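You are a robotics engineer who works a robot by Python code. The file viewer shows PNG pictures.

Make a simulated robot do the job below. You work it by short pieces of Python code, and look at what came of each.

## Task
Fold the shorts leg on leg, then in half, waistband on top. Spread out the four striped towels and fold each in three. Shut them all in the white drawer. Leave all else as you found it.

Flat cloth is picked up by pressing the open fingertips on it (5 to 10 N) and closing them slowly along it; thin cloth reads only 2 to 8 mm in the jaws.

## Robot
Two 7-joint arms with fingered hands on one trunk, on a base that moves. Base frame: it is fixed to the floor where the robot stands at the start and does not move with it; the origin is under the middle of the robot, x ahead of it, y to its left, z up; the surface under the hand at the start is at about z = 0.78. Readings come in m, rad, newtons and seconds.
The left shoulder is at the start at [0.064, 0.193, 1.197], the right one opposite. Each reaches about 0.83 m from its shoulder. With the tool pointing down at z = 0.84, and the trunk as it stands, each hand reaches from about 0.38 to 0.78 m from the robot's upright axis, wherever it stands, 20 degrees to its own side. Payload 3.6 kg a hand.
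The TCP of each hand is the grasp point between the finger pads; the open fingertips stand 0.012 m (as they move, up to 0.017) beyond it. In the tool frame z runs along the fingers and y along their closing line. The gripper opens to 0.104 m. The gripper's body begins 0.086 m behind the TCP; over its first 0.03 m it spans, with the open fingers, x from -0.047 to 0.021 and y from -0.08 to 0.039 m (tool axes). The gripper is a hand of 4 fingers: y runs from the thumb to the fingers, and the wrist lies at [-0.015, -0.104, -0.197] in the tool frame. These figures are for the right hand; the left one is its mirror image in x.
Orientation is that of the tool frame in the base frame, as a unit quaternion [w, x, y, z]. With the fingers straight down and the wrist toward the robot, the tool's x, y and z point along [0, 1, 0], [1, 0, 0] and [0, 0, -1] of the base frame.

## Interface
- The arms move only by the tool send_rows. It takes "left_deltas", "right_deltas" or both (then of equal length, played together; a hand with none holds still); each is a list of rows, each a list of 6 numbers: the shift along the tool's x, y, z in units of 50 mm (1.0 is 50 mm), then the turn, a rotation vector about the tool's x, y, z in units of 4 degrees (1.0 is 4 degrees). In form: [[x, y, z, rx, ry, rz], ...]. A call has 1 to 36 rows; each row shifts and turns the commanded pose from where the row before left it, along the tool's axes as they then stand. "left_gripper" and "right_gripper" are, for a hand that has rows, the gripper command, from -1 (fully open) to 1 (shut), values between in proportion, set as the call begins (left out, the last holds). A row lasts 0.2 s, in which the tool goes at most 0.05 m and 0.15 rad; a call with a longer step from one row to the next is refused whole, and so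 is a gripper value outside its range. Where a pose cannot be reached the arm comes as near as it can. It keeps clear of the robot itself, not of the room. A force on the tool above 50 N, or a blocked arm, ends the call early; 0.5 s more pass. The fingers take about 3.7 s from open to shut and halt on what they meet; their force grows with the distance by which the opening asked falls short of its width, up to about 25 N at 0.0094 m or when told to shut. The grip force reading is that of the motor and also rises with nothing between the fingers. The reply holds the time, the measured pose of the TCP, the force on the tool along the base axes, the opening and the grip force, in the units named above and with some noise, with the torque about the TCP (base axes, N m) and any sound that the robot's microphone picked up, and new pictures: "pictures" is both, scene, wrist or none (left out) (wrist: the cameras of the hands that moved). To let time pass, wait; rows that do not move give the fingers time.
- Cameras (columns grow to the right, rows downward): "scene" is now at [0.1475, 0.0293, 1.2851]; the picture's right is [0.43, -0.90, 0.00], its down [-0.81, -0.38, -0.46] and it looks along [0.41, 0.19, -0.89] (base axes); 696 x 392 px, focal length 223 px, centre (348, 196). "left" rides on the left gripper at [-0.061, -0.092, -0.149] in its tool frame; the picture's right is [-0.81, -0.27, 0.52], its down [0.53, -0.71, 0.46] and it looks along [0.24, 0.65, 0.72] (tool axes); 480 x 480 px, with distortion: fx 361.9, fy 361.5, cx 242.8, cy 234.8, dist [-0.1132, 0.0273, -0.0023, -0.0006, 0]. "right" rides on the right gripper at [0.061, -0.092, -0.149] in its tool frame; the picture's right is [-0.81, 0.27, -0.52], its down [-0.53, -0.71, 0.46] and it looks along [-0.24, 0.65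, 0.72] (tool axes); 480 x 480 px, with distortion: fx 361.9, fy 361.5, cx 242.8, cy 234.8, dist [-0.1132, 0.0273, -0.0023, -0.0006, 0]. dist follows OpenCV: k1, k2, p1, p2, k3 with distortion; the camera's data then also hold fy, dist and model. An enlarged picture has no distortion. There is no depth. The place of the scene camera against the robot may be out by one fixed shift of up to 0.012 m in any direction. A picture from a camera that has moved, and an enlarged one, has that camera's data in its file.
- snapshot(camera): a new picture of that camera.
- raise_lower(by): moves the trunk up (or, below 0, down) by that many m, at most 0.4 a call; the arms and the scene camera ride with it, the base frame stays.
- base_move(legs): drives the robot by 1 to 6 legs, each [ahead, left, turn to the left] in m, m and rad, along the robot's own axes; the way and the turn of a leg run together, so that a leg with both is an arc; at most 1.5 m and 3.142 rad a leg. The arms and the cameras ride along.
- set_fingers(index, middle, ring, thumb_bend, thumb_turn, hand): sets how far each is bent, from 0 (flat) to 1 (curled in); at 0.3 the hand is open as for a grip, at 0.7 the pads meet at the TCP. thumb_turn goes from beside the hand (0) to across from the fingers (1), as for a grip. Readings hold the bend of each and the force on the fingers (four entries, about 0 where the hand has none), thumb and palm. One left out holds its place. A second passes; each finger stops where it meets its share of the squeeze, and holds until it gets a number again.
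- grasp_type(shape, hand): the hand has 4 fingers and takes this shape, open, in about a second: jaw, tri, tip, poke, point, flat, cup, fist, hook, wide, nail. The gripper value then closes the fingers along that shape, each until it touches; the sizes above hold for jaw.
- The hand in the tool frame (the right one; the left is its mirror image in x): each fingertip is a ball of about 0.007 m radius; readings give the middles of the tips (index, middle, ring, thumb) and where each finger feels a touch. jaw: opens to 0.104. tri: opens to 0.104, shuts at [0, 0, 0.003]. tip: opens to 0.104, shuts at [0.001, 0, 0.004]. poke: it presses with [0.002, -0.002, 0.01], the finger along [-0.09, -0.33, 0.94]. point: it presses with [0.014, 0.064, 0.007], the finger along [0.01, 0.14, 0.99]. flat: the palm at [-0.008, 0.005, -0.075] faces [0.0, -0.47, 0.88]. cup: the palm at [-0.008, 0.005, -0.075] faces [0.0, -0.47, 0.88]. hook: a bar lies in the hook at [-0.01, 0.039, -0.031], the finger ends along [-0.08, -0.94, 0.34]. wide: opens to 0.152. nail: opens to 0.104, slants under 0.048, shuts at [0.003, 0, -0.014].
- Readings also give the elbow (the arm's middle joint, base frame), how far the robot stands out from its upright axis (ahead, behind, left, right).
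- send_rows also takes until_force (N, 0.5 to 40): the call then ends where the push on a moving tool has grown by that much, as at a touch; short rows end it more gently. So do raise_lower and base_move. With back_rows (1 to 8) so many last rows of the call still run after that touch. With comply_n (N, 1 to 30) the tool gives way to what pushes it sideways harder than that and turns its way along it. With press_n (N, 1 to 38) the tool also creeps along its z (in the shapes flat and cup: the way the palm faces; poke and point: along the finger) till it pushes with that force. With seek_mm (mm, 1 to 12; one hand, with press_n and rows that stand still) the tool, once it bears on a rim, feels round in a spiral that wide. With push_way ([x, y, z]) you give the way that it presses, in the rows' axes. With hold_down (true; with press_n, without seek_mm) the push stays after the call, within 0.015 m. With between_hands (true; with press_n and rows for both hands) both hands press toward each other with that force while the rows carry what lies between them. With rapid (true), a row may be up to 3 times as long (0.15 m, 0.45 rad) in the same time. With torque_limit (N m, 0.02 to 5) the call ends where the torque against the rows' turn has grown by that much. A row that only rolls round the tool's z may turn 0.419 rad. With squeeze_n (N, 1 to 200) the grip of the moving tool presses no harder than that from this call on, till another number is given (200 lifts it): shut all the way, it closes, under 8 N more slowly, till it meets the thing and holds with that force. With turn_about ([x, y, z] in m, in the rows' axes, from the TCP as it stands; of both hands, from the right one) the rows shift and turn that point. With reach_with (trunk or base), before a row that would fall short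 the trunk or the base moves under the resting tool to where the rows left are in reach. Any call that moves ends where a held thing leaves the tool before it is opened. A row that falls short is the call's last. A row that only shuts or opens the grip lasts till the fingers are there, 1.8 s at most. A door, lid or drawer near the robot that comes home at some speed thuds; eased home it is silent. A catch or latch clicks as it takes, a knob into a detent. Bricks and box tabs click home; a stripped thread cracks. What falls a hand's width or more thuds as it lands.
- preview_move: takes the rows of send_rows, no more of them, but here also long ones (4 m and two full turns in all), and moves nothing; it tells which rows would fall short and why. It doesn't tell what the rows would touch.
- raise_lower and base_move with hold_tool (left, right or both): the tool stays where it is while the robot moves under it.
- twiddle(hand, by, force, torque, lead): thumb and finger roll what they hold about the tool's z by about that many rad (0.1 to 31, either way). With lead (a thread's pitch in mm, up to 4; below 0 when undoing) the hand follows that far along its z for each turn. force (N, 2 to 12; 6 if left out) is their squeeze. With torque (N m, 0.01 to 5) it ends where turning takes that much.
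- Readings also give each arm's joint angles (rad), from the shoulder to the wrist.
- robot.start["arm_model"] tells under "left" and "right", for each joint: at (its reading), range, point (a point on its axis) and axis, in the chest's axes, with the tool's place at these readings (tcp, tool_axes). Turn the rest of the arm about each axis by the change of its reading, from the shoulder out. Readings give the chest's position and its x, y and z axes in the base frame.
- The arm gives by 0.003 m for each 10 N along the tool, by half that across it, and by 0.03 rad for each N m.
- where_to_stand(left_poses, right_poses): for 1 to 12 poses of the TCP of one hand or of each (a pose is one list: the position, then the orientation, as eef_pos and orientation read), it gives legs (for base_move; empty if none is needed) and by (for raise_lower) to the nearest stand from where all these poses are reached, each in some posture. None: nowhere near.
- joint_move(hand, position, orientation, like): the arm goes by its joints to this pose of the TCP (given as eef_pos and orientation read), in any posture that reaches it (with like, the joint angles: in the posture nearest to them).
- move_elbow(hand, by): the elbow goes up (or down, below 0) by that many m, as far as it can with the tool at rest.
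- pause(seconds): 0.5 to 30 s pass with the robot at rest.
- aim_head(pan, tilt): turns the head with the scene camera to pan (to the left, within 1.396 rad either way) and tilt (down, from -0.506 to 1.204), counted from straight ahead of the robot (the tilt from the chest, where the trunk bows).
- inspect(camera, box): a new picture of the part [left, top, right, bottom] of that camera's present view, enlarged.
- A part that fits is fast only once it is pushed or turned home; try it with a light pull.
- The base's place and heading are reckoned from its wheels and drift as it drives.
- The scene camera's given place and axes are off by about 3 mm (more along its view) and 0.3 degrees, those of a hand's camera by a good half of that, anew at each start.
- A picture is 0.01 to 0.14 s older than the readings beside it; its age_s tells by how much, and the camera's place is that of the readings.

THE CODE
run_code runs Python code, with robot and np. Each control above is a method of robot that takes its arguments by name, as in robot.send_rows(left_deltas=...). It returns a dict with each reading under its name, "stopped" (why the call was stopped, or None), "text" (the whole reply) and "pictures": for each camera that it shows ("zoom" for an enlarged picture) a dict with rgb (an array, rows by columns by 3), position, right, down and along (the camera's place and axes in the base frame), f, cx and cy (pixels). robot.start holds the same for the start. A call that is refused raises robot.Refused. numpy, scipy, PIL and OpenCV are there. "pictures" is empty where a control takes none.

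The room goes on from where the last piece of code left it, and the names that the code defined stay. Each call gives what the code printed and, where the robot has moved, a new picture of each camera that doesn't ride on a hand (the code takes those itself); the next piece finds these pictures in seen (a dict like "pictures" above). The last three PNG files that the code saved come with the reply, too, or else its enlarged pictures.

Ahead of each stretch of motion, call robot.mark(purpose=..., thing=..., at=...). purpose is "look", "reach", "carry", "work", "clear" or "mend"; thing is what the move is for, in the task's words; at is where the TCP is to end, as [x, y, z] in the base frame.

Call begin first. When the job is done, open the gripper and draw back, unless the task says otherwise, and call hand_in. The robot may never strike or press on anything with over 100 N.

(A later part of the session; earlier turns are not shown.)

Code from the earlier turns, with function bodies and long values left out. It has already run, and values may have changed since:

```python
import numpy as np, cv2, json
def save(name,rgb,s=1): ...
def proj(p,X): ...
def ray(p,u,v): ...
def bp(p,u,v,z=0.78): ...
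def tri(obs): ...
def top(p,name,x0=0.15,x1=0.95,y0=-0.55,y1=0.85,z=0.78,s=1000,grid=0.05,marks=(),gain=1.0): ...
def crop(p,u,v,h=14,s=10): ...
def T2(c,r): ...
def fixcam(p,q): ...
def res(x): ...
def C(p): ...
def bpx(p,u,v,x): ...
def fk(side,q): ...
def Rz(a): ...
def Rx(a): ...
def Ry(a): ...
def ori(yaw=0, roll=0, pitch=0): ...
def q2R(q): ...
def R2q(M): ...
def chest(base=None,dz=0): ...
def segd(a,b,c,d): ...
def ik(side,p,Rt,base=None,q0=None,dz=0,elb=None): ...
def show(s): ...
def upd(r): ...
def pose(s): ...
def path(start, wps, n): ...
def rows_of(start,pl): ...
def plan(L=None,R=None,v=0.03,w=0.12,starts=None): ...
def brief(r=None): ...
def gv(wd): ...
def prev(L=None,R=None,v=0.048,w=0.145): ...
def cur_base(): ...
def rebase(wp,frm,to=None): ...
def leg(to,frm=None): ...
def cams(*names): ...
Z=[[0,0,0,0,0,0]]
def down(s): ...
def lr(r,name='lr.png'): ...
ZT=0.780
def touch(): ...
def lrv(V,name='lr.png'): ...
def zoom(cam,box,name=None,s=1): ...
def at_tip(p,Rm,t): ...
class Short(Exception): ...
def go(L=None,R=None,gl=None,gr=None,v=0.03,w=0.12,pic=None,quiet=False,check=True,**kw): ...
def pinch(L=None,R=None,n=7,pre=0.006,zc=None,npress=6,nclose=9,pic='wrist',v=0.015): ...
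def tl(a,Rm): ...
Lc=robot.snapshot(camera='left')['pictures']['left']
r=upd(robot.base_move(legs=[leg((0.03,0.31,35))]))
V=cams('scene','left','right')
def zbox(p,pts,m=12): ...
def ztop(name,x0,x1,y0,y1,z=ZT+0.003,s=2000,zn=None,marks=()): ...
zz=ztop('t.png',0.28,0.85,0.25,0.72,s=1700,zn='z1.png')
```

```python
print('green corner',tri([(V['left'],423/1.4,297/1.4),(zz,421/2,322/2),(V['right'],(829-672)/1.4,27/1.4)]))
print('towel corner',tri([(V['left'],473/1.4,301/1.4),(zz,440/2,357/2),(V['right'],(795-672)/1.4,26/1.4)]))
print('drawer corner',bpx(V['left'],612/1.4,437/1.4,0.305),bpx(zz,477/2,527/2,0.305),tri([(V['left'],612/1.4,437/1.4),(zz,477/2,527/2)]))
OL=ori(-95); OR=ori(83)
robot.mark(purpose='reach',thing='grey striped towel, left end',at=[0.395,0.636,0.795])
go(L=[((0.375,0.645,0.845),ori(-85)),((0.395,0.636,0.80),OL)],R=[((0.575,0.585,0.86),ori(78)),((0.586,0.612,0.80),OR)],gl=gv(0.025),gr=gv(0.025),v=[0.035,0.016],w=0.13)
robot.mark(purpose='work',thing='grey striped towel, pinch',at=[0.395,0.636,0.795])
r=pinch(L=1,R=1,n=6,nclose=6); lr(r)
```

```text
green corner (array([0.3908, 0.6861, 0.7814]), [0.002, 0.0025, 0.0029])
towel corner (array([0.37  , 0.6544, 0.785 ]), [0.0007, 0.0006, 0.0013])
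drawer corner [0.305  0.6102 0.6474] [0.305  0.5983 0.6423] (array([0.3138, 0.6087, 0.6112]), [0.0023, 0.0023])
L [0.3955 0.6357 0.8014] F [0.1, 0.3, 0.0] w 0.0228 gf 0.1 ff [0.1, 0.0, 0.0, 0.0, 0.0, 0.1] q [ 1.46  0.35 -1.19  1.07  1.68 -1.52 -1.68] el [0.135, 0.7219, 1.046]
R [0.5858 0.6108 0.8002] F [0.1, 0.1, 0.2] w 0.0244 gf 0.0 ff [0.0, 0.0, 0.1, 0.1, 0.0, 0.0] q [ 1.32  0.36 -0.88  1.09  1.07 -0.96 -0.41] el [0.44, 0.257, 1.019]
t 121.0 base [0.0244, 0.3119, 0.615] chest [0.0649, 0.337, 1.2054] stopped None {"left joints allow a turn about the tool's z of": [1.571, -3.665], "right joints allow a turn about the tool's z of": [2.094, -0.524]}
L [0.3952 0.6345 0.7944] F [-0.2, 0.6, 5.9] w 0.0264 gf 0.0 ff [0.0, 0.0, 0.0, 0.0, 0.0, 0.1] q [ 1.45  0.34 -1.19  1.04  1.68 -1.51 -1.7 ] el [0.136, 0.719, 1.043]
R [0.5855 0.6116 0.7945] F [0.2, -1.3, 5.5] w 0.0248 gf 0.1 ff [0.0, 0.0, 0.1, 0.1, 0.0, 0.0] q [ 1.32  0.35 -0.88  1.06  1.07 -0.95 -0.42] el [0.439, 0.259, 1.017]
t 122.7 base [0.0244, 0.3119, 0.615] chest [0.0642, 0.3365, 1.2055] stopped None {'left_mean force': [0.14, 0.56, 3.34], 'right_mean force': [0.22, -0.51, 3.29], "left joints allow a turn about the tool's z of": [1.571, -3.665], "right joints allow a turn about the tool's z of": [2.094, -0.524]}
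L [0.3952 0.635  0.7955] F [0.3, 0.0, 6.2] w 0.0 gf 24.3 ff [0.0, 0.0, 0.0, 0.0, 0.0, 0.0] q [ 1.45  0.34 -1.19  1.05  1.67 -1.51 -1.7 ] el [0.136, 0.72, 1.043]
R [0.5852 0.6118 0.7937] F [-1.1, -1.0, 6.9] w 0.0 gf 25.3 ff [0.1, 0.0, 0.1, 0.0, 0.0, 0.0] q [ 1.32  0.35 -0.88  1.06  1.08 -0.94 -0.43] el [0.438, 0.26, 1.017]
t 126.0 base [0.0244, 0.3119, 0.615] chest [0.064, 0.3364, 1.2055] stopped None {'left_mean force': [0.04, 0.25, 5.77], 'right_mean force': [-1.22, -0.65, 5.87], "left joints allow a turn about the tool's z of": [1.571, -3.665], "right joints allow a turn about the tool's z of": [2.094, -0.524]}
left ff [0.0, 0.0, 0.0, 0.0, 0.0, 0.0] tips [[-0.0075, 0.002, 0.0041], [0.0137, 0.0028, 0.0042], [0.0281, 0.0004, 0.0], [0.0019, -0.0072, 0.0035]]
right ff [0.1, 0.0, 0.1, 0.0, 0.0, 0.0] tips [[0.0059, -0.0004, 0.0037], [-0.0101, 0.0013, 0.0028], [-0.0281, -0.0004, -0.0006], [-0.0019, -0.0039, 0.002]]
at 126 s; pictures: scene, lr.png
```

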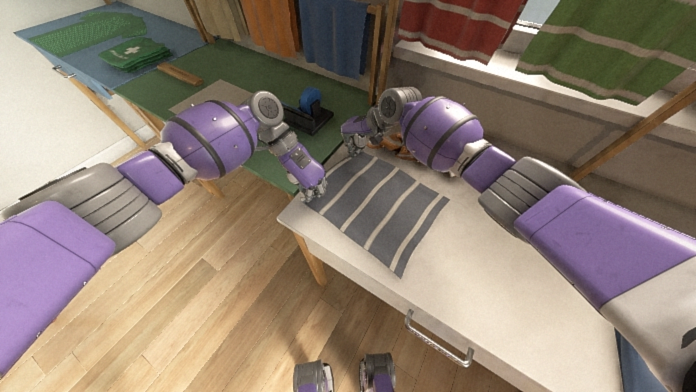

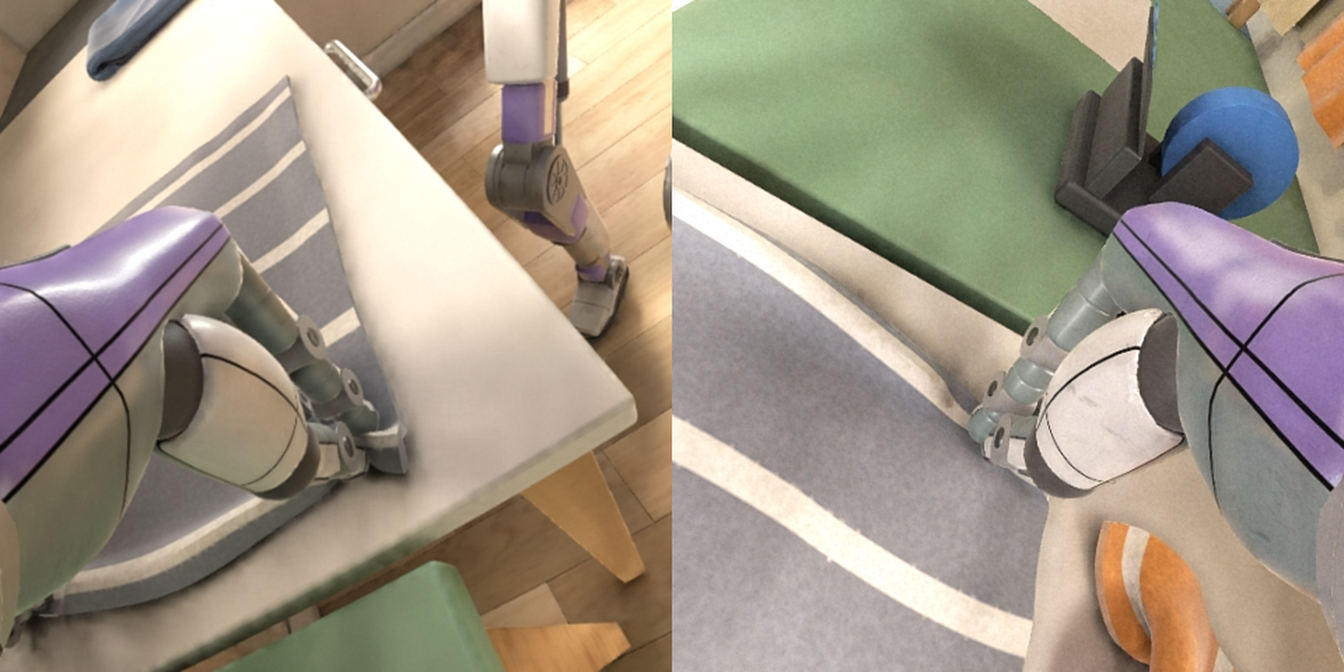

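```python
u=np.array([-0.128,-0.992,0]); pL=np.array([0.395,0.635,0]); pR=np.array([0.585,0.612,0])
def wp(p,s,z): return p+u*s+[0,0,z]
robot.mark(purpose='work',thing='grey striped towel, fold left third',at=list(wp(pL,0.15,0.812)))
r=go(L=[(wp(pL,0.008,0.815),OL),(wp(pL,0.035,0.848),ori(-95,0,4))],R=[(wp(pR,0.008,0.815),OR),(wp(pR,0.035,0.848),ori(83,0,-4))],v=0.014,pic='wrist'); lr(r); touch()
zz=zoom('scene',[270,120,470,290],'z1.png',2)
```

```text
L [0.3901 0.6004 0.8453] F [0.2, 0.5, -0.2] w 0.0 gf 24.7 ff [0.0, 0.0, 0.0, 0.0, 0.1, 0.0] q [ 1.48  0.39 -1.19  1.36  1.62 -1.52 -1.42] el [0.126, 0.734, 1.053]
R [0.5811 0.5766 0.8444] F [0.3, 0.2, -0.4] w 0.0 gf 2.8 ff [0.0, 0.1, 0.1, 0.0, 0.1, 0.0] q [ 1.25  0.53 -0.82  1.38  1.1  -1.01 -0.33] el [0.448, 0.201, 1.018]
t 127.7 base [0.0244, 0.3119, 0.615] chest [0.0649, 0.3372, 1.2054] stopped None {"left joints allow a turn about the tool's z of": [1.92, -2.793], "right joints allow a turn about the tool's z of": [2.618, -1.047]}
left ff [0.0, 0.0, 0.0, 0.0, 0.1, 0.0] tips [[-0.0075, 0.002, 0.0041], [0.0137, 0.0028, 0.0042], [0.0281, 0.0004, 0.0], [0.0019, -0.0072, 0.0035]]
right ff [0.0, 0.1, 0.1, 0.0, 0.1, 0.0] tips [[0.0064, 0.002, 0.0037], [-0.012, 0.0034, 0.004], [-0.0279, 0.0028, -0.0003], [-0.0021, -0.0039, 0.0011]]
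at 128 s; pictures: scene, lr.png, z1.png
```

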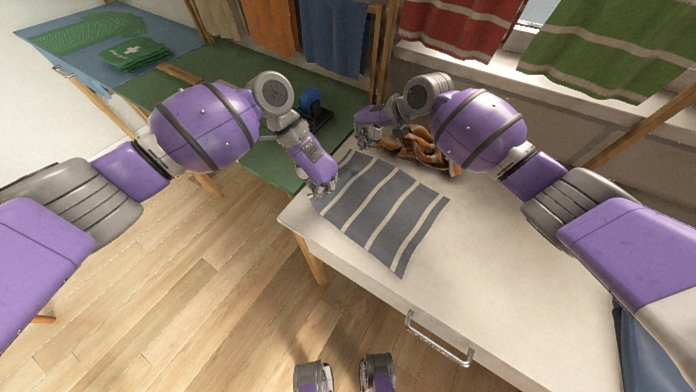

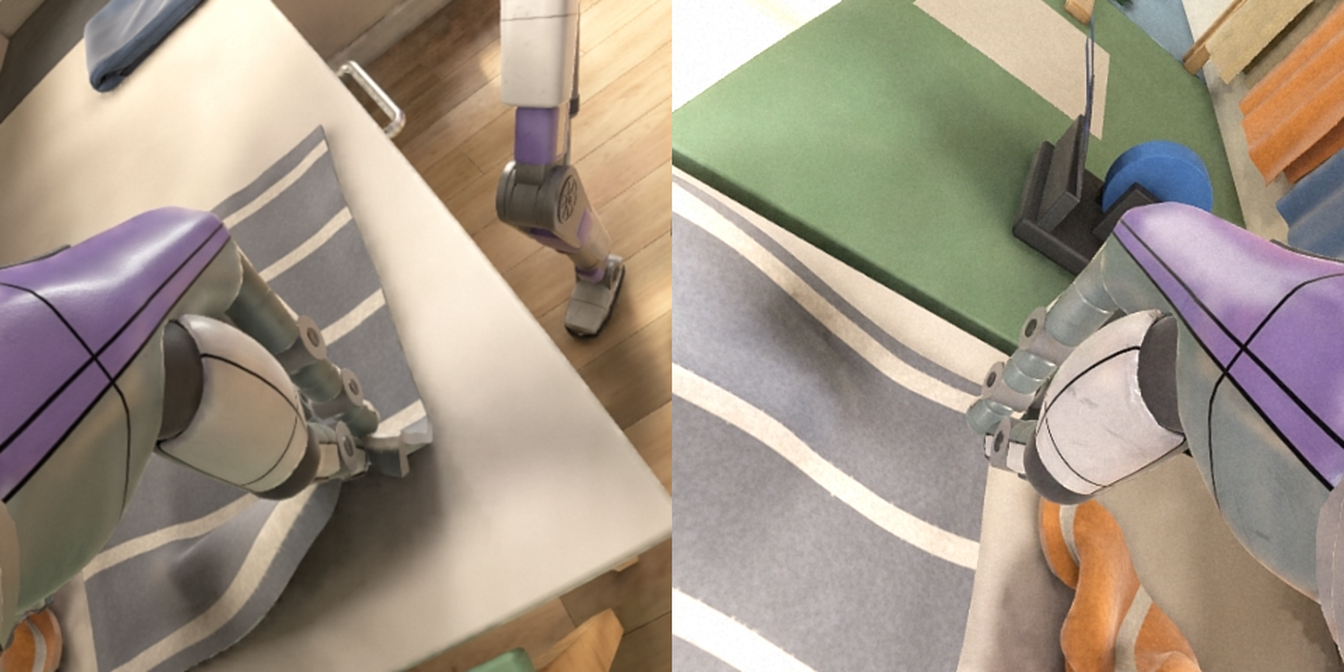

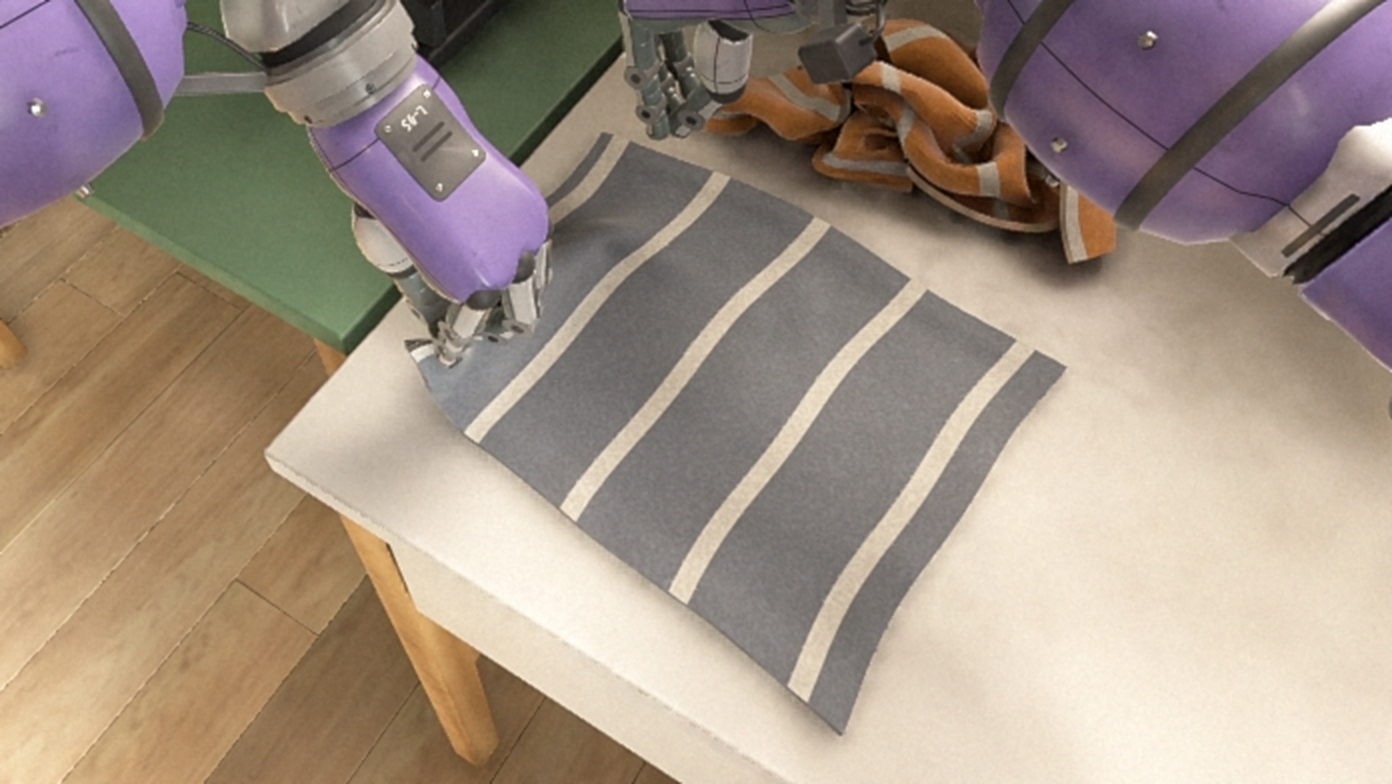

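```python
Vr=r['pictures']['right']
print(bp(zz,604/2,132/2,0.783),bp(zz,560/2,190/2,0.783),bp(Vr,(975-672)/1.4,380/1.4,0.783),bp(Vr,(900-672)/1.4,335/1.4,0.783))
robot.mark(purpose='mend',thing='grey striped towel, far left corner',at=[0.59,0.62,0.795])
OR=ori(83,0,1)
go(R=[((0.588,0.612,0.825),OR),((0.591,0.622,0.80),OR)],gr=gv(0.04),v=0.011,quiet=True)
r=upd(robot.send_rows(right_deltas=Z*5,press_n=6,pictures='wrist')); brief(r); touch(); lr(r)
```

```text
[0.6068 0.6349 0.783 ] [0.5481 0.6343 0.783 ] [0.5907 0.6372 0.783 ] [0.5453 0.642  0.783 ]
L [0.39   0.6002 0.845 ] F [0.3, 0.4, 0.2] w 0.0 gf 24.7 ff [0.0, 0.1, 0.0, 0.0, 0.0, 0.1] q [ 1.48  0.39 -1.19  1.36  1.63 -1.52 -1.42] el [0.126, 0.733, 1.053]
R [0.5908 0.6222 0.7933] F [0.8, -0.6, 4.8] w 0.0412 gf 0.0 ff [0.6, 0.0, 0.0, 0.0, 0.0, 0.0] q [ 1.35  0.3  -0.87  0.96  1.08 -0.96 -0.48] el [0.437, 0.2789, 1.023]
t 131.2 base [0.0244, 0.3119, 0.615] chest [0.0648, 0.3368, 1.2054] stopped None {'left_mean force': [0.3, 0.4, 0.08], 'right_mean force': [0.15, -0.28, 2.84], 'right_touch': [[0.0102, 0.0292, 0.0114], None, None, None], "right joints allow a turn about the tool's z of": [1.745, -0.349]}
left ff [0.0, 0.1, 0.0, 0.0, 0.0, 0.1] tips [[-0.0075, 0.002, 0.0041], [0.0137, 0.0028, 0.0042], [0.0281, 0.0004, 0.0], [0.0019, -0.0072, 0.0035]]
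right ff [0.6, 0.0, 0.0, 0.0, 0.0, 0.0] tips [[0.0059, 0.0279, 0.0034], [-0.0109, 0.0272, 0.0046], [-0.0272, 0.0273, -0.0001], [0.0001, -0.028, 0.0033]]
at 131 s; pictures: scene, lr.png
```

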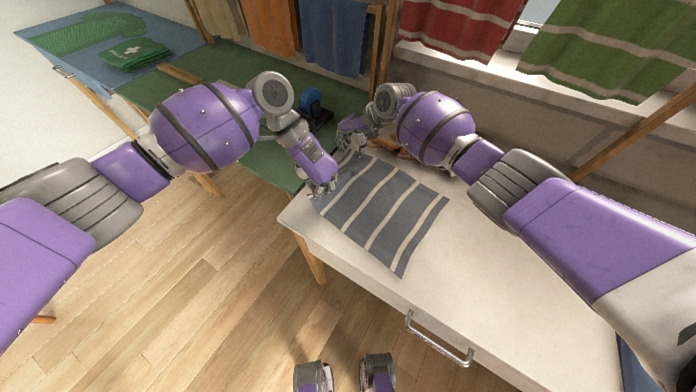

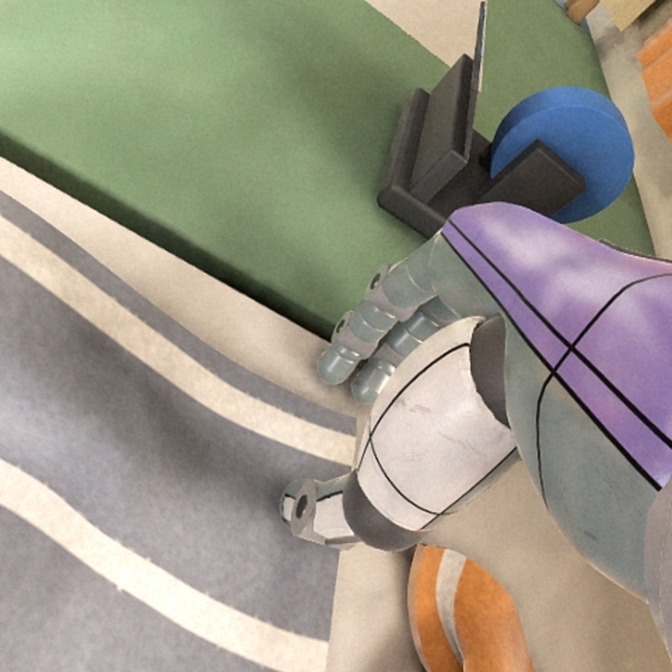

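```python
r=upd(robot.send_rows(right_deltas=Z*7,right_gripper=1,press_n=6)); brief(r); touch()
pR=np.array([0.589,0.616,0])
robot.mark(purpose='work',thing='grey striped towel, fold left third',at=list(wp(pR,0.035,0.848)))
r=go(R=[(wp(pR,0.005,0.815),OR),(wp(pR,0.035,0.848),ori(83,0,-4))],v=0.014,pic='wrist'); touch()
V=cams('left','right'); lrv(V)
zz=zoom('scene',[270,120,470,290],'z1.png',2)
```

```text
L [0.3898 0.6002 0.8452] F [0.4, 0.5, 0.0] w 0.0 gf 24.9 ff [0.0, 0.1, 0.0, 0.0, 0.0, 0.0] q [ 1.48  0.39 -1.19  1.36  1.63 -1.52 -1.42] el [0.126, 0.733, 1.053]
R [0.5902 0.6221 0.7935] F [-0.8, -2.1, 6.4] w 0.0 gf 24.8 ff [0.1, 0.0, 0.0, 0.1, 0.0, 0.1] q [ 1.35  0.3  -0.87  0.96  1.08 -0.96 -0.48] el [0.437, 0.2789, 1.023]
t 134.5 base [0.0244, 0.3119, 0.615] chest [0.0645, 0.3367, 1.2054] stopped None {'left_mean force': [0.33, 0.4, 0.1], 'right_mean force': [-0.77, -1.72, 5.85], "right joints allow a turn about the tool's z of": [1.571, -0.349]}
left ff [0.0, 0.1, 0.0, 0.0, 0.0, 0.0] tips [[-0.0075, 0.002, 0.0041], [0.0137, 0.0028, 0.0042], [0.0281, 0.0004, 0.0], [0.0019, -0.0072, 0.0035]]
right ff [0.1, 0.0, 0.0, 0.1, 0.0, 0.1] tips [[0.005, 0.0016, 0.0035], [-0.0128, -0.0001, 0.0028], [-0.0285, -0.001, 0.0003], [-0.0007, -0.0125, 0.0034]]
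L [0.3901 0.6006 0.8451] F [0.1, 0.5, 0.1] w 0.0 gf 25.3 ff [0.0, 0.0, 0.0, 0.0, 0.0, 0.1] q [ 1.48  0.39 -1.19  1.36  1.63 -1.52 -1.42] el [0.126, 0.734, 1.053]
R [0.5849 0.5807 0.8449] F [0.1, 0.1, 0.0] w 0.0 gf 24.6 ff [0.0, 0.0, 0.0, 0.1, 0.0, 0.0] q [ 1.26  0.51 -0.8   1.35  1.1  -1.02 -0.35] el [0.448, 0.209, 1.018]
t 136.3 base [0.0244, 0.3119, 0.615] chest [0.0649, 0.3372, 1.2054] stopped None {"right joints allow a turn about the tool's z of": [2.618, -0.873]}
left ff [0.0, 0.0, 0.0, 0.0, 0.0, 0.1] tips [[-0.0075, 0.002, 0.0041], [0.0137, 0.0028, 0.0042], [0.0281, 0.0004, 0.0], [0.0019, -0.0072, 0.0035]]
right ff [0.0, 0.0, 0.0, 0.1, 0.0, 0.0] tips [[0.005, 0.0016, 0.0035], [-0.0133, -0.0001, 0.0042], [-0.0285, -0.001, 0.0003], [-0.0004, -0.0116, 0.0035]]
at 137 s; pictures: scene, lr.png, z1.png
```

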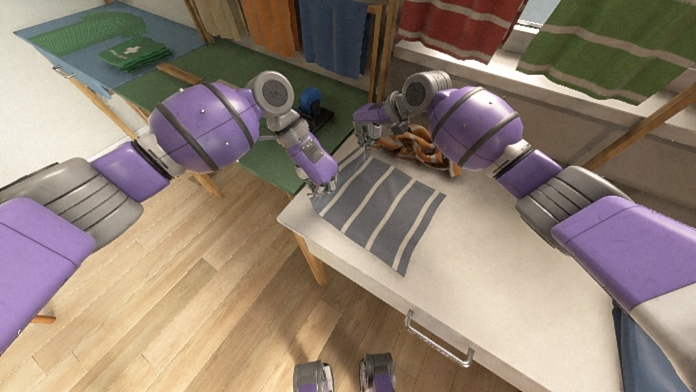

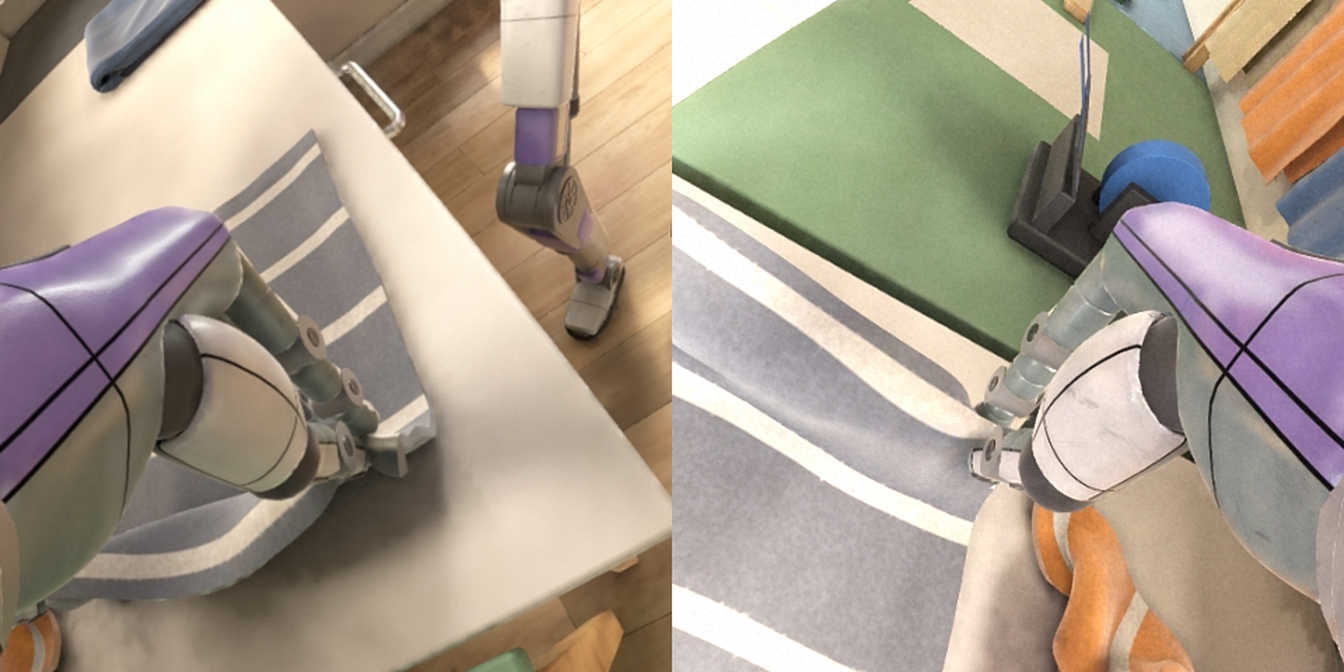

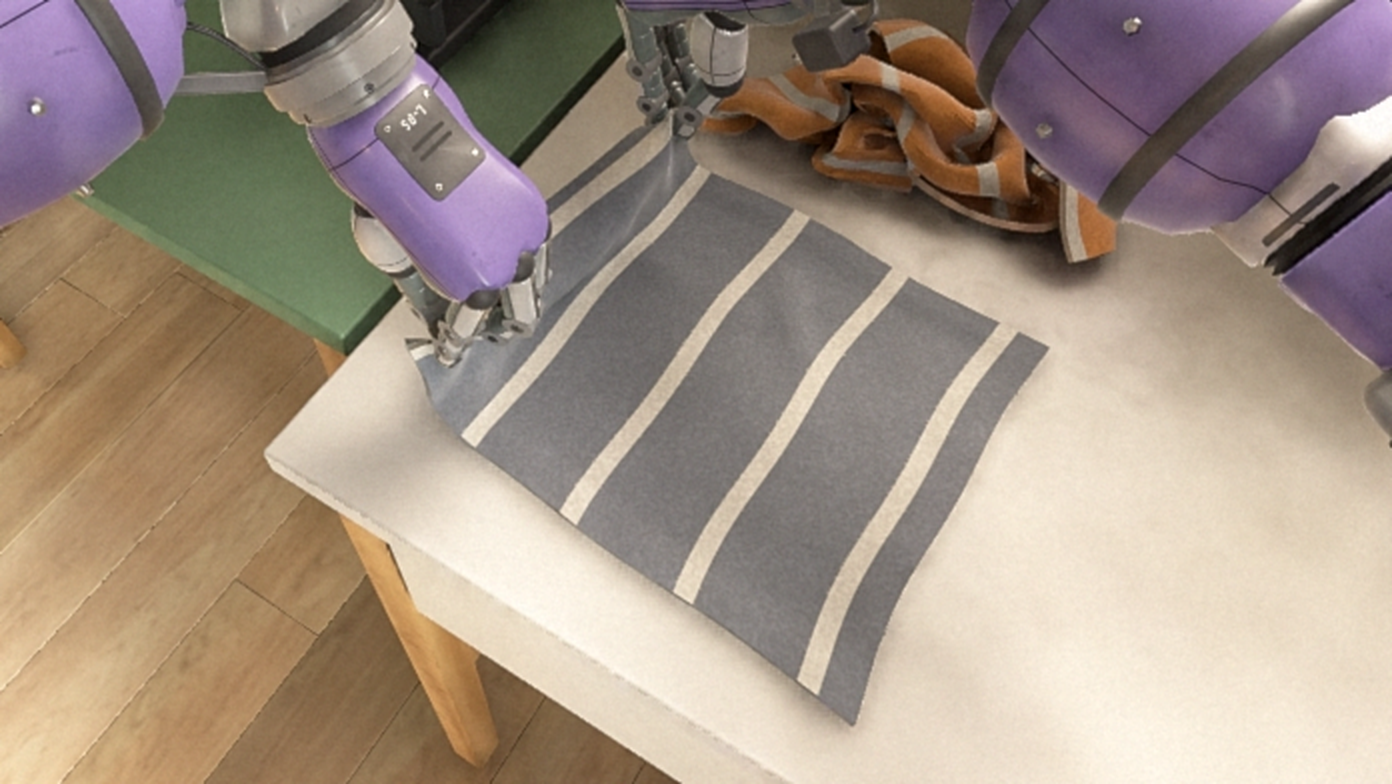

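```python
nr=bp(zz,853/2,724/2,0.783); fr=bp(zz,1049/2,347/2,0.783); print(nr,fr)
nl=bp(zz,470/2,445/2,0.783); fl=bp(zz,702/2,166/2,0.783); un=(nr-nl)/np.linalg.norm(nr-nl); uf=(fr-fl)/np.linalg.norm(fr-fl); print(un,uf)
u=(un+uf)/2; u/=np.linalg.norm(u); wv=np.array([-u[1],u[0],0]); print(u,wv)
eL=nr-u*0.135+wv*0.024; eR=fr-u*0.135-wv*0.02; eL[2]=eR[2]=0; print(eL,eR)
sL,sR=pose('left')[0],pose('right')[0]
def mix(a,b,t,z): p=a*(1-t)+b*t; p[2]=z; return p
r=go(L=[(mix(sL,eL,0.5,0.852),ori(-95,0,12)),(mix(sL,eL,0.88,0.826),ori(-95,0,18)),(mix(sL,eL,1,0.808),ori(-95,0,20))],
     R=[(mix(sR,eR,0.5,0.852),ori(83,0,-14)),(mix(sR,eR,0.88,0.826),ori(83,0,-23)),(mix(sR,eR,1,0.808),ori(83,0,-25))],v=0.016,pic='wrist'); lr(r)
zz=ztop('t.png',0.28,0.7,0.27,0.7,z=0.788,s=1900,zn='z1.png')
```

```text
[0.3322 0.3482 0.783 ] [0.5855 0.3279 0.783 ]
[-0.1433 -0.9897  0.    ] [-0.112  -0.9937  0.    ]
[-0.1277 -0.9918  0.    ] [ 0.9918 -0.1277  0.    ]
[0.3732 0.479  0.    ] [0.5829 0.4643 0.    ]
L [0.3733 0.4787 0.8079] F [1.0, 0.2, 0.8] w 0.0 gf 24.9 ff [0.0, 0.0, 0.0, 0.0, 0.0, 0.1] q [ 1.44  0.2  -1.41  1.63  1.24 -1.44 -0.93] el [0.162, 0.685, 1.029]
R [0.5827 0.4651 0.8073] F [-0.8, -0.1, 0.1] w 0.0 gf 24.8 ff [0.0, 0.0, 0.1, 0.0, 0.0, 0.1] q [ 0.74  0.79 -0.48  1.54  1.65 -0.64 -0.97] el [0.388, 0.07, 0.984]
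t 139.8 base [0.0244, 0.3119, 0.615] chest [0.0649, 0.337, 1.2054] stopped None {"left joints allow a turn about the tool's z of": [2.094, -2.967], "right joints allow a turn about the tool's z of": [0.175, -2.618]}
at 140 s; pictures: scene, lr.png, z1.png, t.png
```

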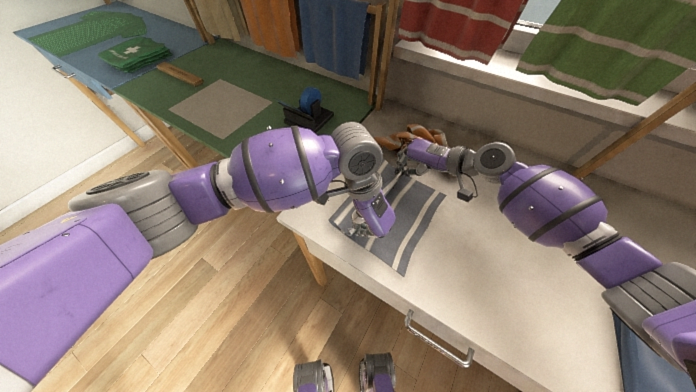

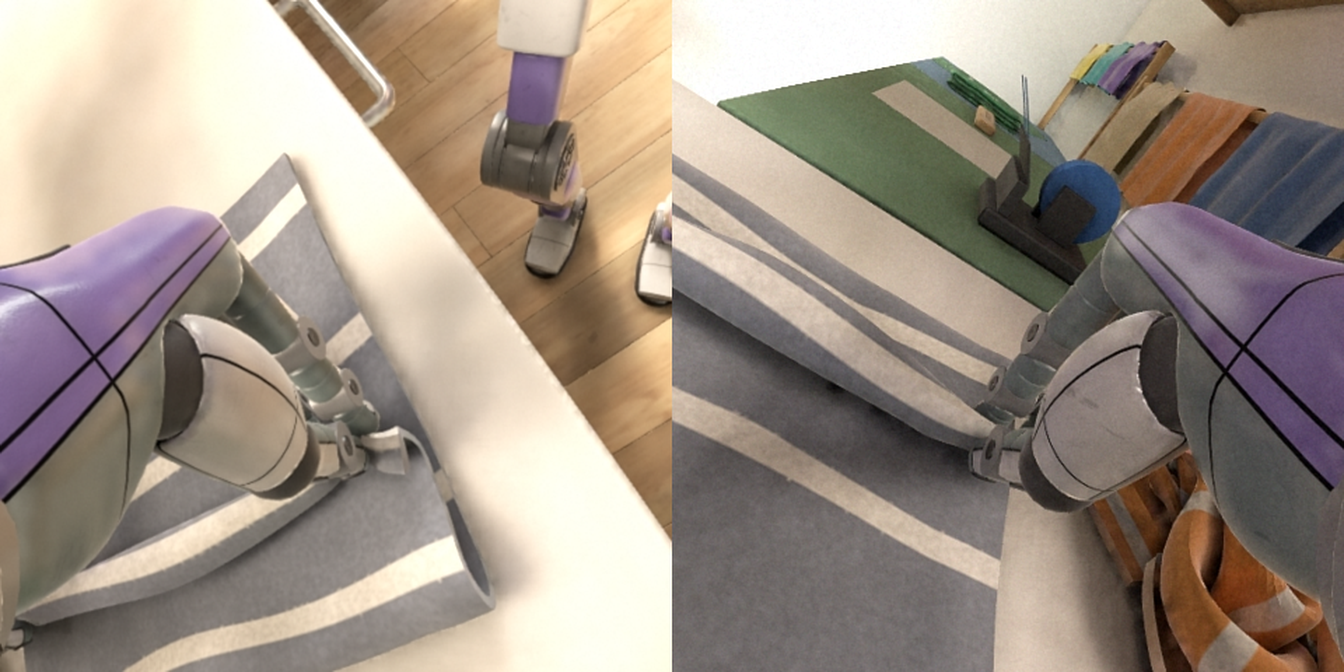

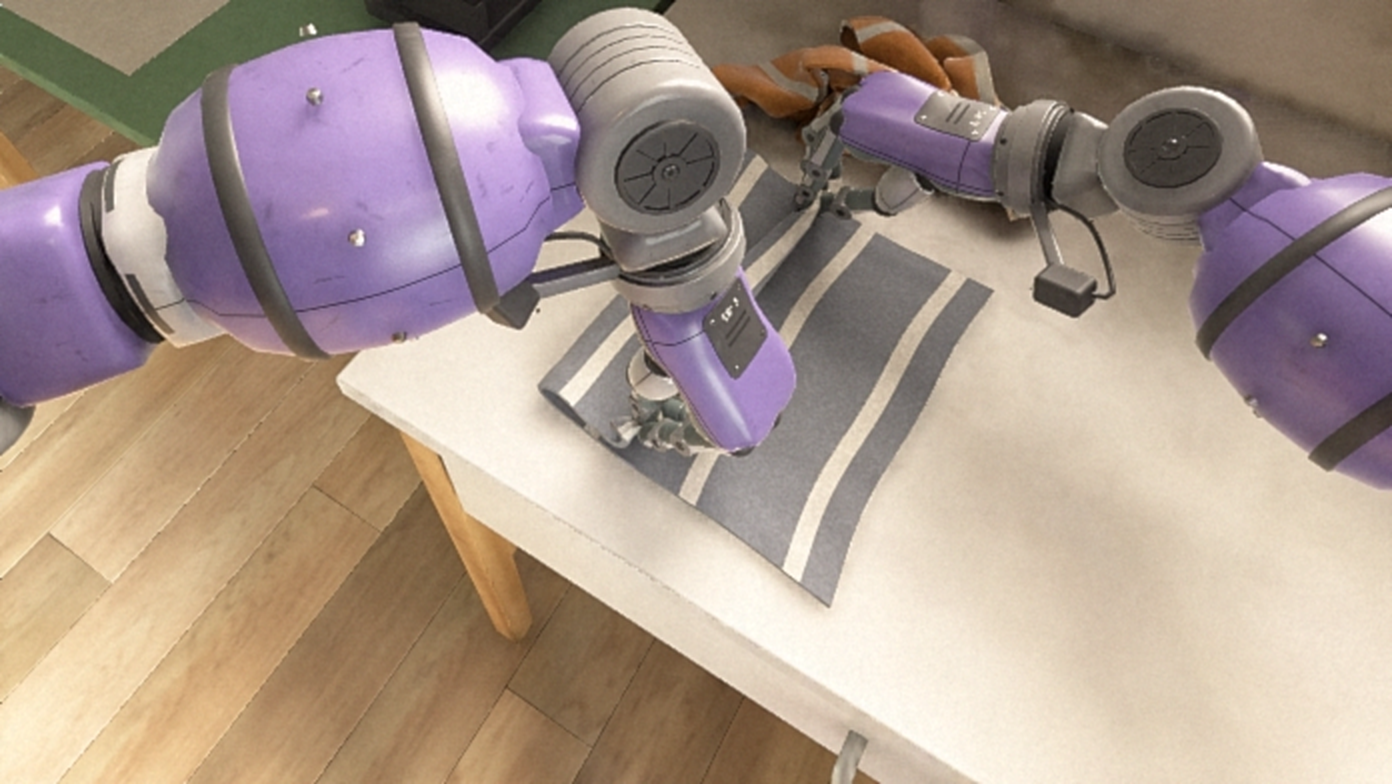

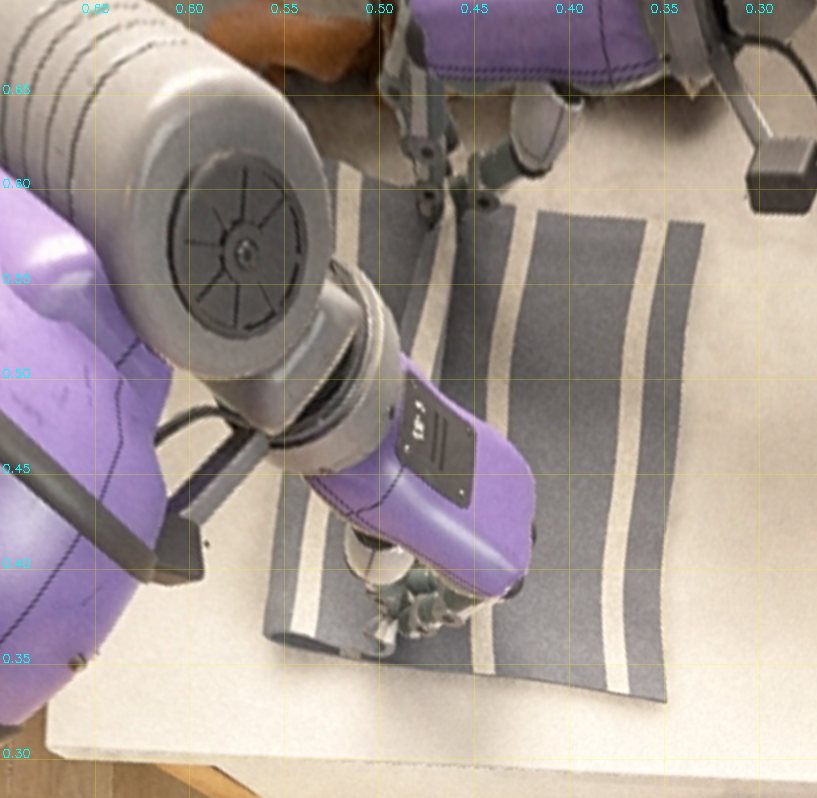

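```python
robot.mark(purpose='clear',thing='grey striped towel, let go',at=list(wp(eL,0.11,0.835)))
r=go(L=[(wp(eL,0.002,0.808),ori(-95,0,18)),(wp(eL,0.02,0.807),ori(-95,0,0)),(wp(eL,0.06,0.805),ori(-95,0,-9)),(wp(eL,0.11,0.835),ori(-95,0,0))],
     R=[(wp(eR,0.002,0.808),ori(83,0,-22)),(wp(eR,0.02,0.807),ori(83,0,-2)),(wp(eR,0.06,0.805),ori(83,0,9)),(wp(eR,0.11,0.835),ori(83,0,0))],gl=gv(0.04),gr=gv(0.04),v=[0.0015,0.006,0.01,0.02],pic='wrist'); lr(r)
V={k:C(p) for k,p in r['pictures'].items()}
zz=ztop('t.png',0.28,0.7,0.27,0.7,z=0.785,s=1900,zn='z1.png')
```

```text
L [0.3594 0.3705 0.8347] F [-0.1, 0.5, 0.2] w 0.0412 gf 0.0 ff [0.0, 0.1, 0.1, 0.0, 0.1, 0.0] q [ 1.33  0.13 -1.33  1.67  1.4  -1.32 -0.91] el [0.161, 0.658, 1.004]
R [0.5687 0.3553 0.8346] F [0.3, 0.3, 0.0] w 0.0408 gf 0.1 ff [0.0, 0.0, 0.1, 0.0, 0.1, 0.0] q [ 0.83  1.14 -0.62  1.81  1.41 -0.88 -0.48] el [0.414, 0.009, 1.071]
t 143.1 base [0.0244, 0.3119, 0.615] chest [0.065, 0.3371, 1.2051] stopped None {"left joints allow a turn about the tool's z of": [1.92, -2.443], "right joints allow a turn about the tool's z of": [1.92, -2.793]}
at 143 s; pictures: scene, lr.png, z1.png, t.png
```

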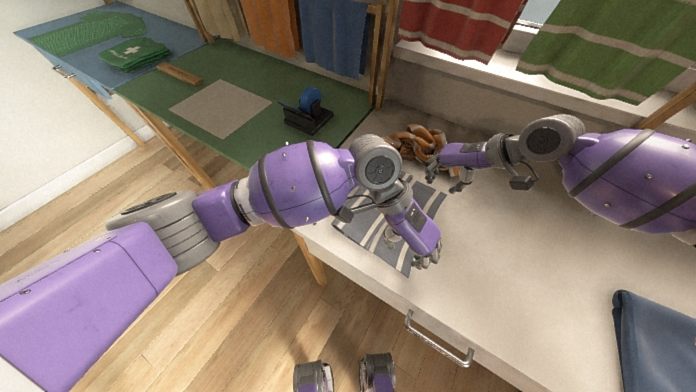

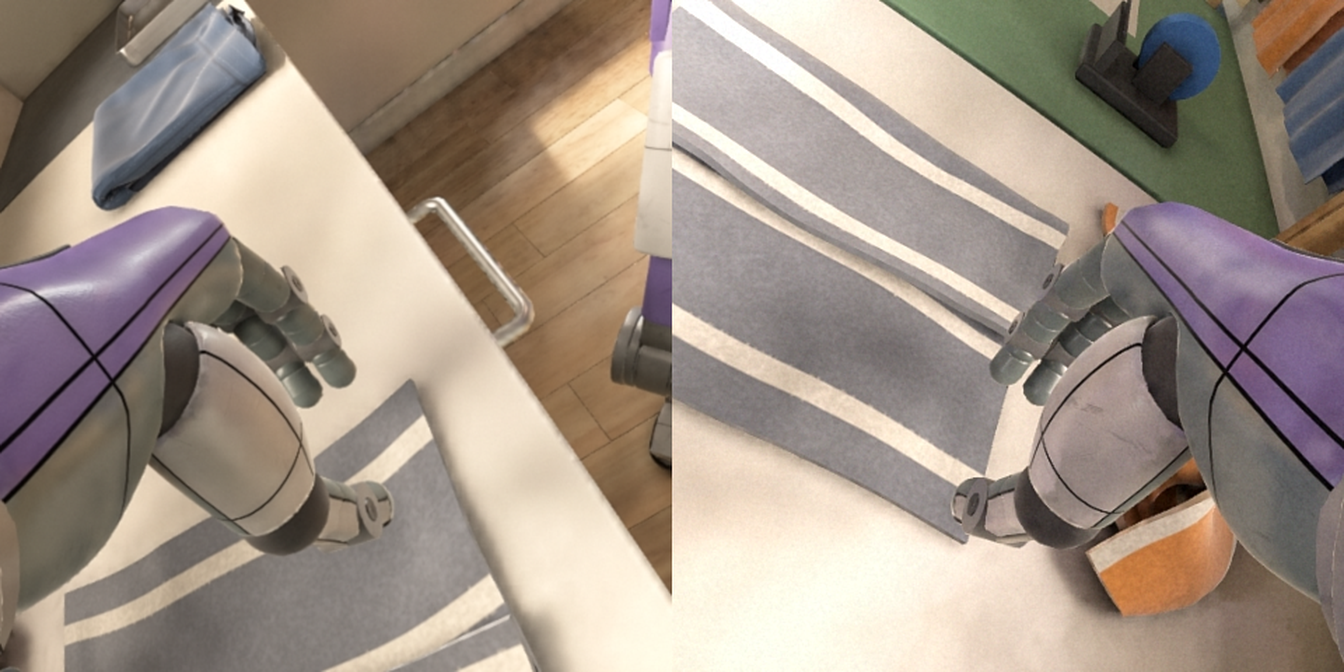

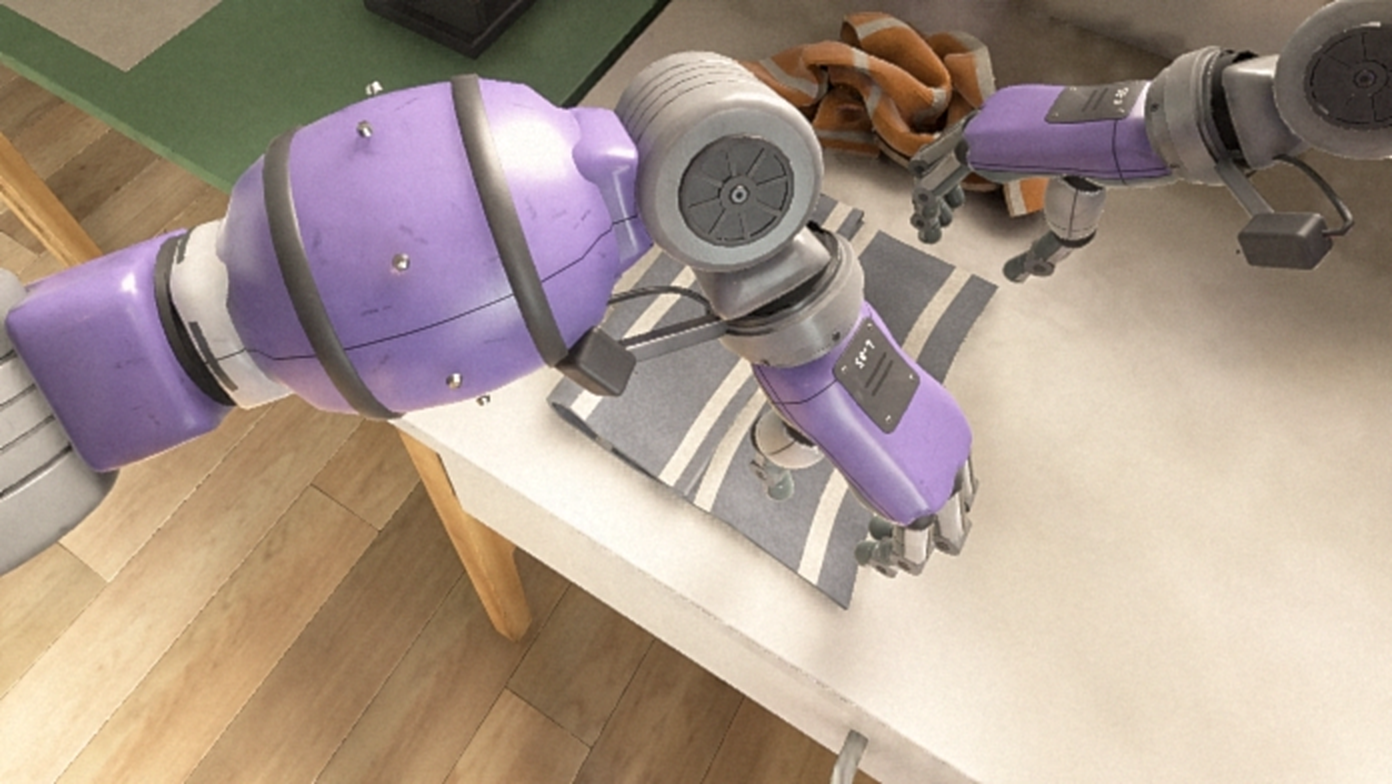

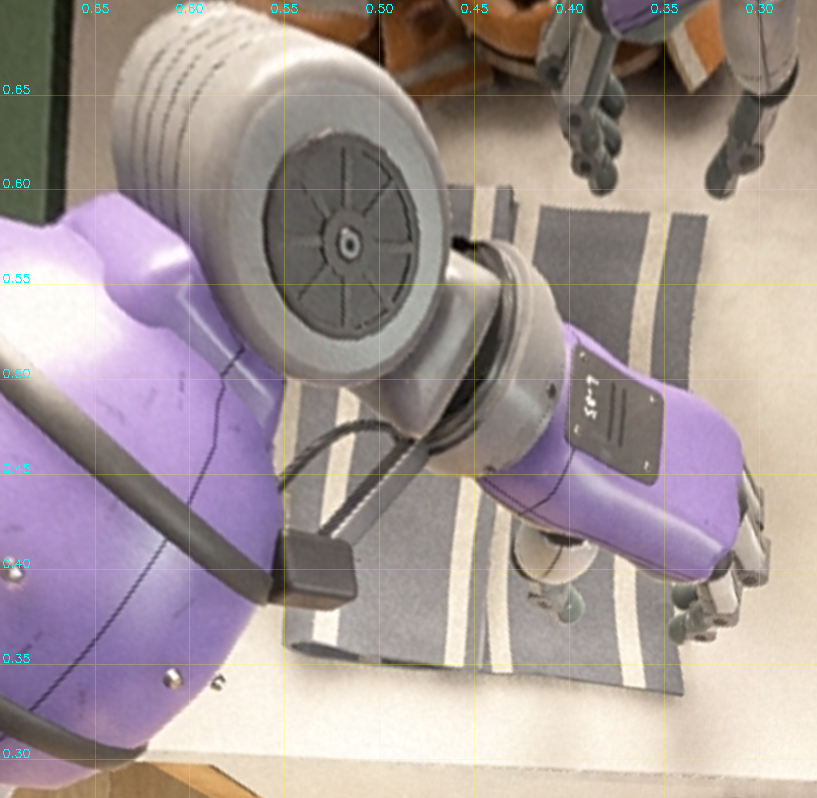

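```python
print('far fold corner',bp(V['right'],(1068-672)/1.4,226/1.4,0.79),'far right',bp(V['right'],(966-672)/1.4,543/1.4,0.782),'near right',bp(V['left'],412/1.4,380/1.4,0.782))
OL=ori(-93,0,1); OR=ori(85,0,-1)
pL=np.array([0.36,0.352,0]); pR=np.array([0.56,0.341,0])
robot.mark(purpose='reach',thing='grey striped towel, right end',at=[0.36,0.352,0.794])
go(L=[(pL+[0,0,0.799],OL)],R=[(pR+[0,0,0.799],OR)],v=0.014,quiet=True)
robot.mark(purpose='work',thing='grey striped towel, fold right third',at=[0.375,0.53,0.812])
r=pinch(L=1,R=1,n=6,npress=5,nclose=7)
u=np.array([0.08,0.997,0])
r=go(L=[(wp(pL,0.008,0.815),OL),(wp(pL,0.04,0.85),ori(-93,0,-4))],R=[(wp(pR,0.008,0.815),OR),(wp(pR,0.04,0.85),ori(85,0,4))],v=0.014,pic='wrist'); lr(r); touch()
zz=ztop('t.png',0.28,0.7,0.27,0.7,z=0.785,s=1900,zn='z1.png')
```

```text
far fold corner [0.6071 0.5409 0.79  ] far right [0.5878 0.3273 0.782 ] near right [0.3397 0.3358 0.782 ]
L [0.3601 0.3514 0.7933] F [0.0, 1.1, 6.0] w 0.042 gf 0.1 ff [0.3, 0.0, 0.0, 0.0, 0.0, 0.0] q [ 1.27  0.08 -1.39  1.58  1.3  -1.25 -0.9 ] el [0.16, 0.638, 0.988]
R [0.5606 0.3416 0.7937] F [0.2, -0.4, 5.1] w 0.0408 gf 0.1 ff [0.0, 0.1, 0.0, 0.1, 0.0, 0.1] q [ 0.73  1.13 -0.62  1.74  1.48 -0.78 -0.63] el [0.403, 0.004, 1.06]
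t 145.7 base [0.0244, 0.3119, 0.615] chest [0.0643, 0.337, 1.2052] stopped None {'left_mean force': [-0.06, 0.7, 3.47], 'left_touch': [[-0.0106, 0.0276, 0.0117], None, None, None], 'right_mean force': [-0.02, -0.07, 2.82], "left joints allow a turn about the tool's z of": [1.396, -2.443], "right joints allow a turn about the tool's z of": [2.269, -2.793]}
L [0.3607 0.3517 0.7934] F [1.1, 2.3, 6.7] w 0.0 gf 25.0 ff [0.0, 0.0, 0.0, 0.1, 0.0, 0.0] q [ 1.27  0.08 -1.39  1.58  1.31 -1.25 -0.91] el [0.16, 0.638, 0.988]
R [0.5603 0.3415 0.7944] F [0.5, -0.7, 5.6] w 0.0 gf 25.2 ff [0.0, 0.0, 0.0, 0.1, 0.0, 0.0] q [ 0.74  1.13 -0.63  1.74  1.47 -0.79 -0.62] el [0.4029, 0.004, 1.061]
t 149.5 base [0.0244, 0.3119, 0.615] chest [0.0644, 0.3371, 1.2052] stopped None {'left_mean force': [0.32, 1.65, 5.91], 'right_mean force': [0.44, -0.43, 5.79], "left joints allow a turn about the tool's z of": [1.396, -2.443], "right joints allow a turn about the tool's z of": [2.269, -2.793]}
left ff [0.0, 0.0, 0.0, 0.1, 0.0, 0.0] tips [[-0.0061, 0.001, 0.0049], [0.0096, -0.0004, 0.004], [0.0267, 0.0004, -0.0007], [-0.0005, -0.0143, 0.0033]]
right ff [0.0, 0.0, 0.0, 0.1, 0.0, 0.0] tips [[0.0065, 0.0047, 0.0051], [-0.0127, 0.0021, 0.0027], [-0.0268, 0.0005, 0.0014], [0.0003, -0.0079, 0.0037]]
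L [0.3624 0.3925 0.8479] F [0.8, 0.0, 0.2] w 0.0 gf 24.8 ff [0.0, 0.0, 0.1, 0.1, 0.0, 0.1] q [ 1.32  0.19 -1.26  1.67  1.47 -1.33 -0.95] el [0.148, 0.673, 1.003]
R [0.5625 0.3807 0.847 ] F [-0.4, 0.2, 0.2] w 0.0 gf 25.3 ff [0.0, 0.0, 0.0, 0.1, 0.0, 0.1] q [ 0.96  1.04 -0.66  1.8   1.32 -1.06 -0.4 ] el [0.427, 0.038, 1.058]
t 151.1 base [0.0244, 0.3119, 0.615] chest [0.065, 0.3371, 1.2051] stopped None {"left joints allow a turn about the tool's z of": [2.443, -2.443], "right joints allow a turn about the tool's z of": [1.745, -2.793]}
left ff [0.0, 0.0, 0.1, 0.1, 0.0, 0.1] tips [[-0.0073, 0.0006, 0.0041], [0.0096, -0.0004, 0.004], [0.0267, 0.0004, -0.0007], [0.0005, -0.0128, 0.0032]]
right ff [0.0, 0.0, 0.0, 0.1, 0.0, 0.1] tips [[0.0065, 0.0047, 0.0051], [-0.0127, 0.0021, 0.0027], [-0.0268, 0.0005, 0.0014], [0.0003, -0.0079, 0.0037]]
at 151 s; pictures: scene, lr.png, z1.png, t.png
```

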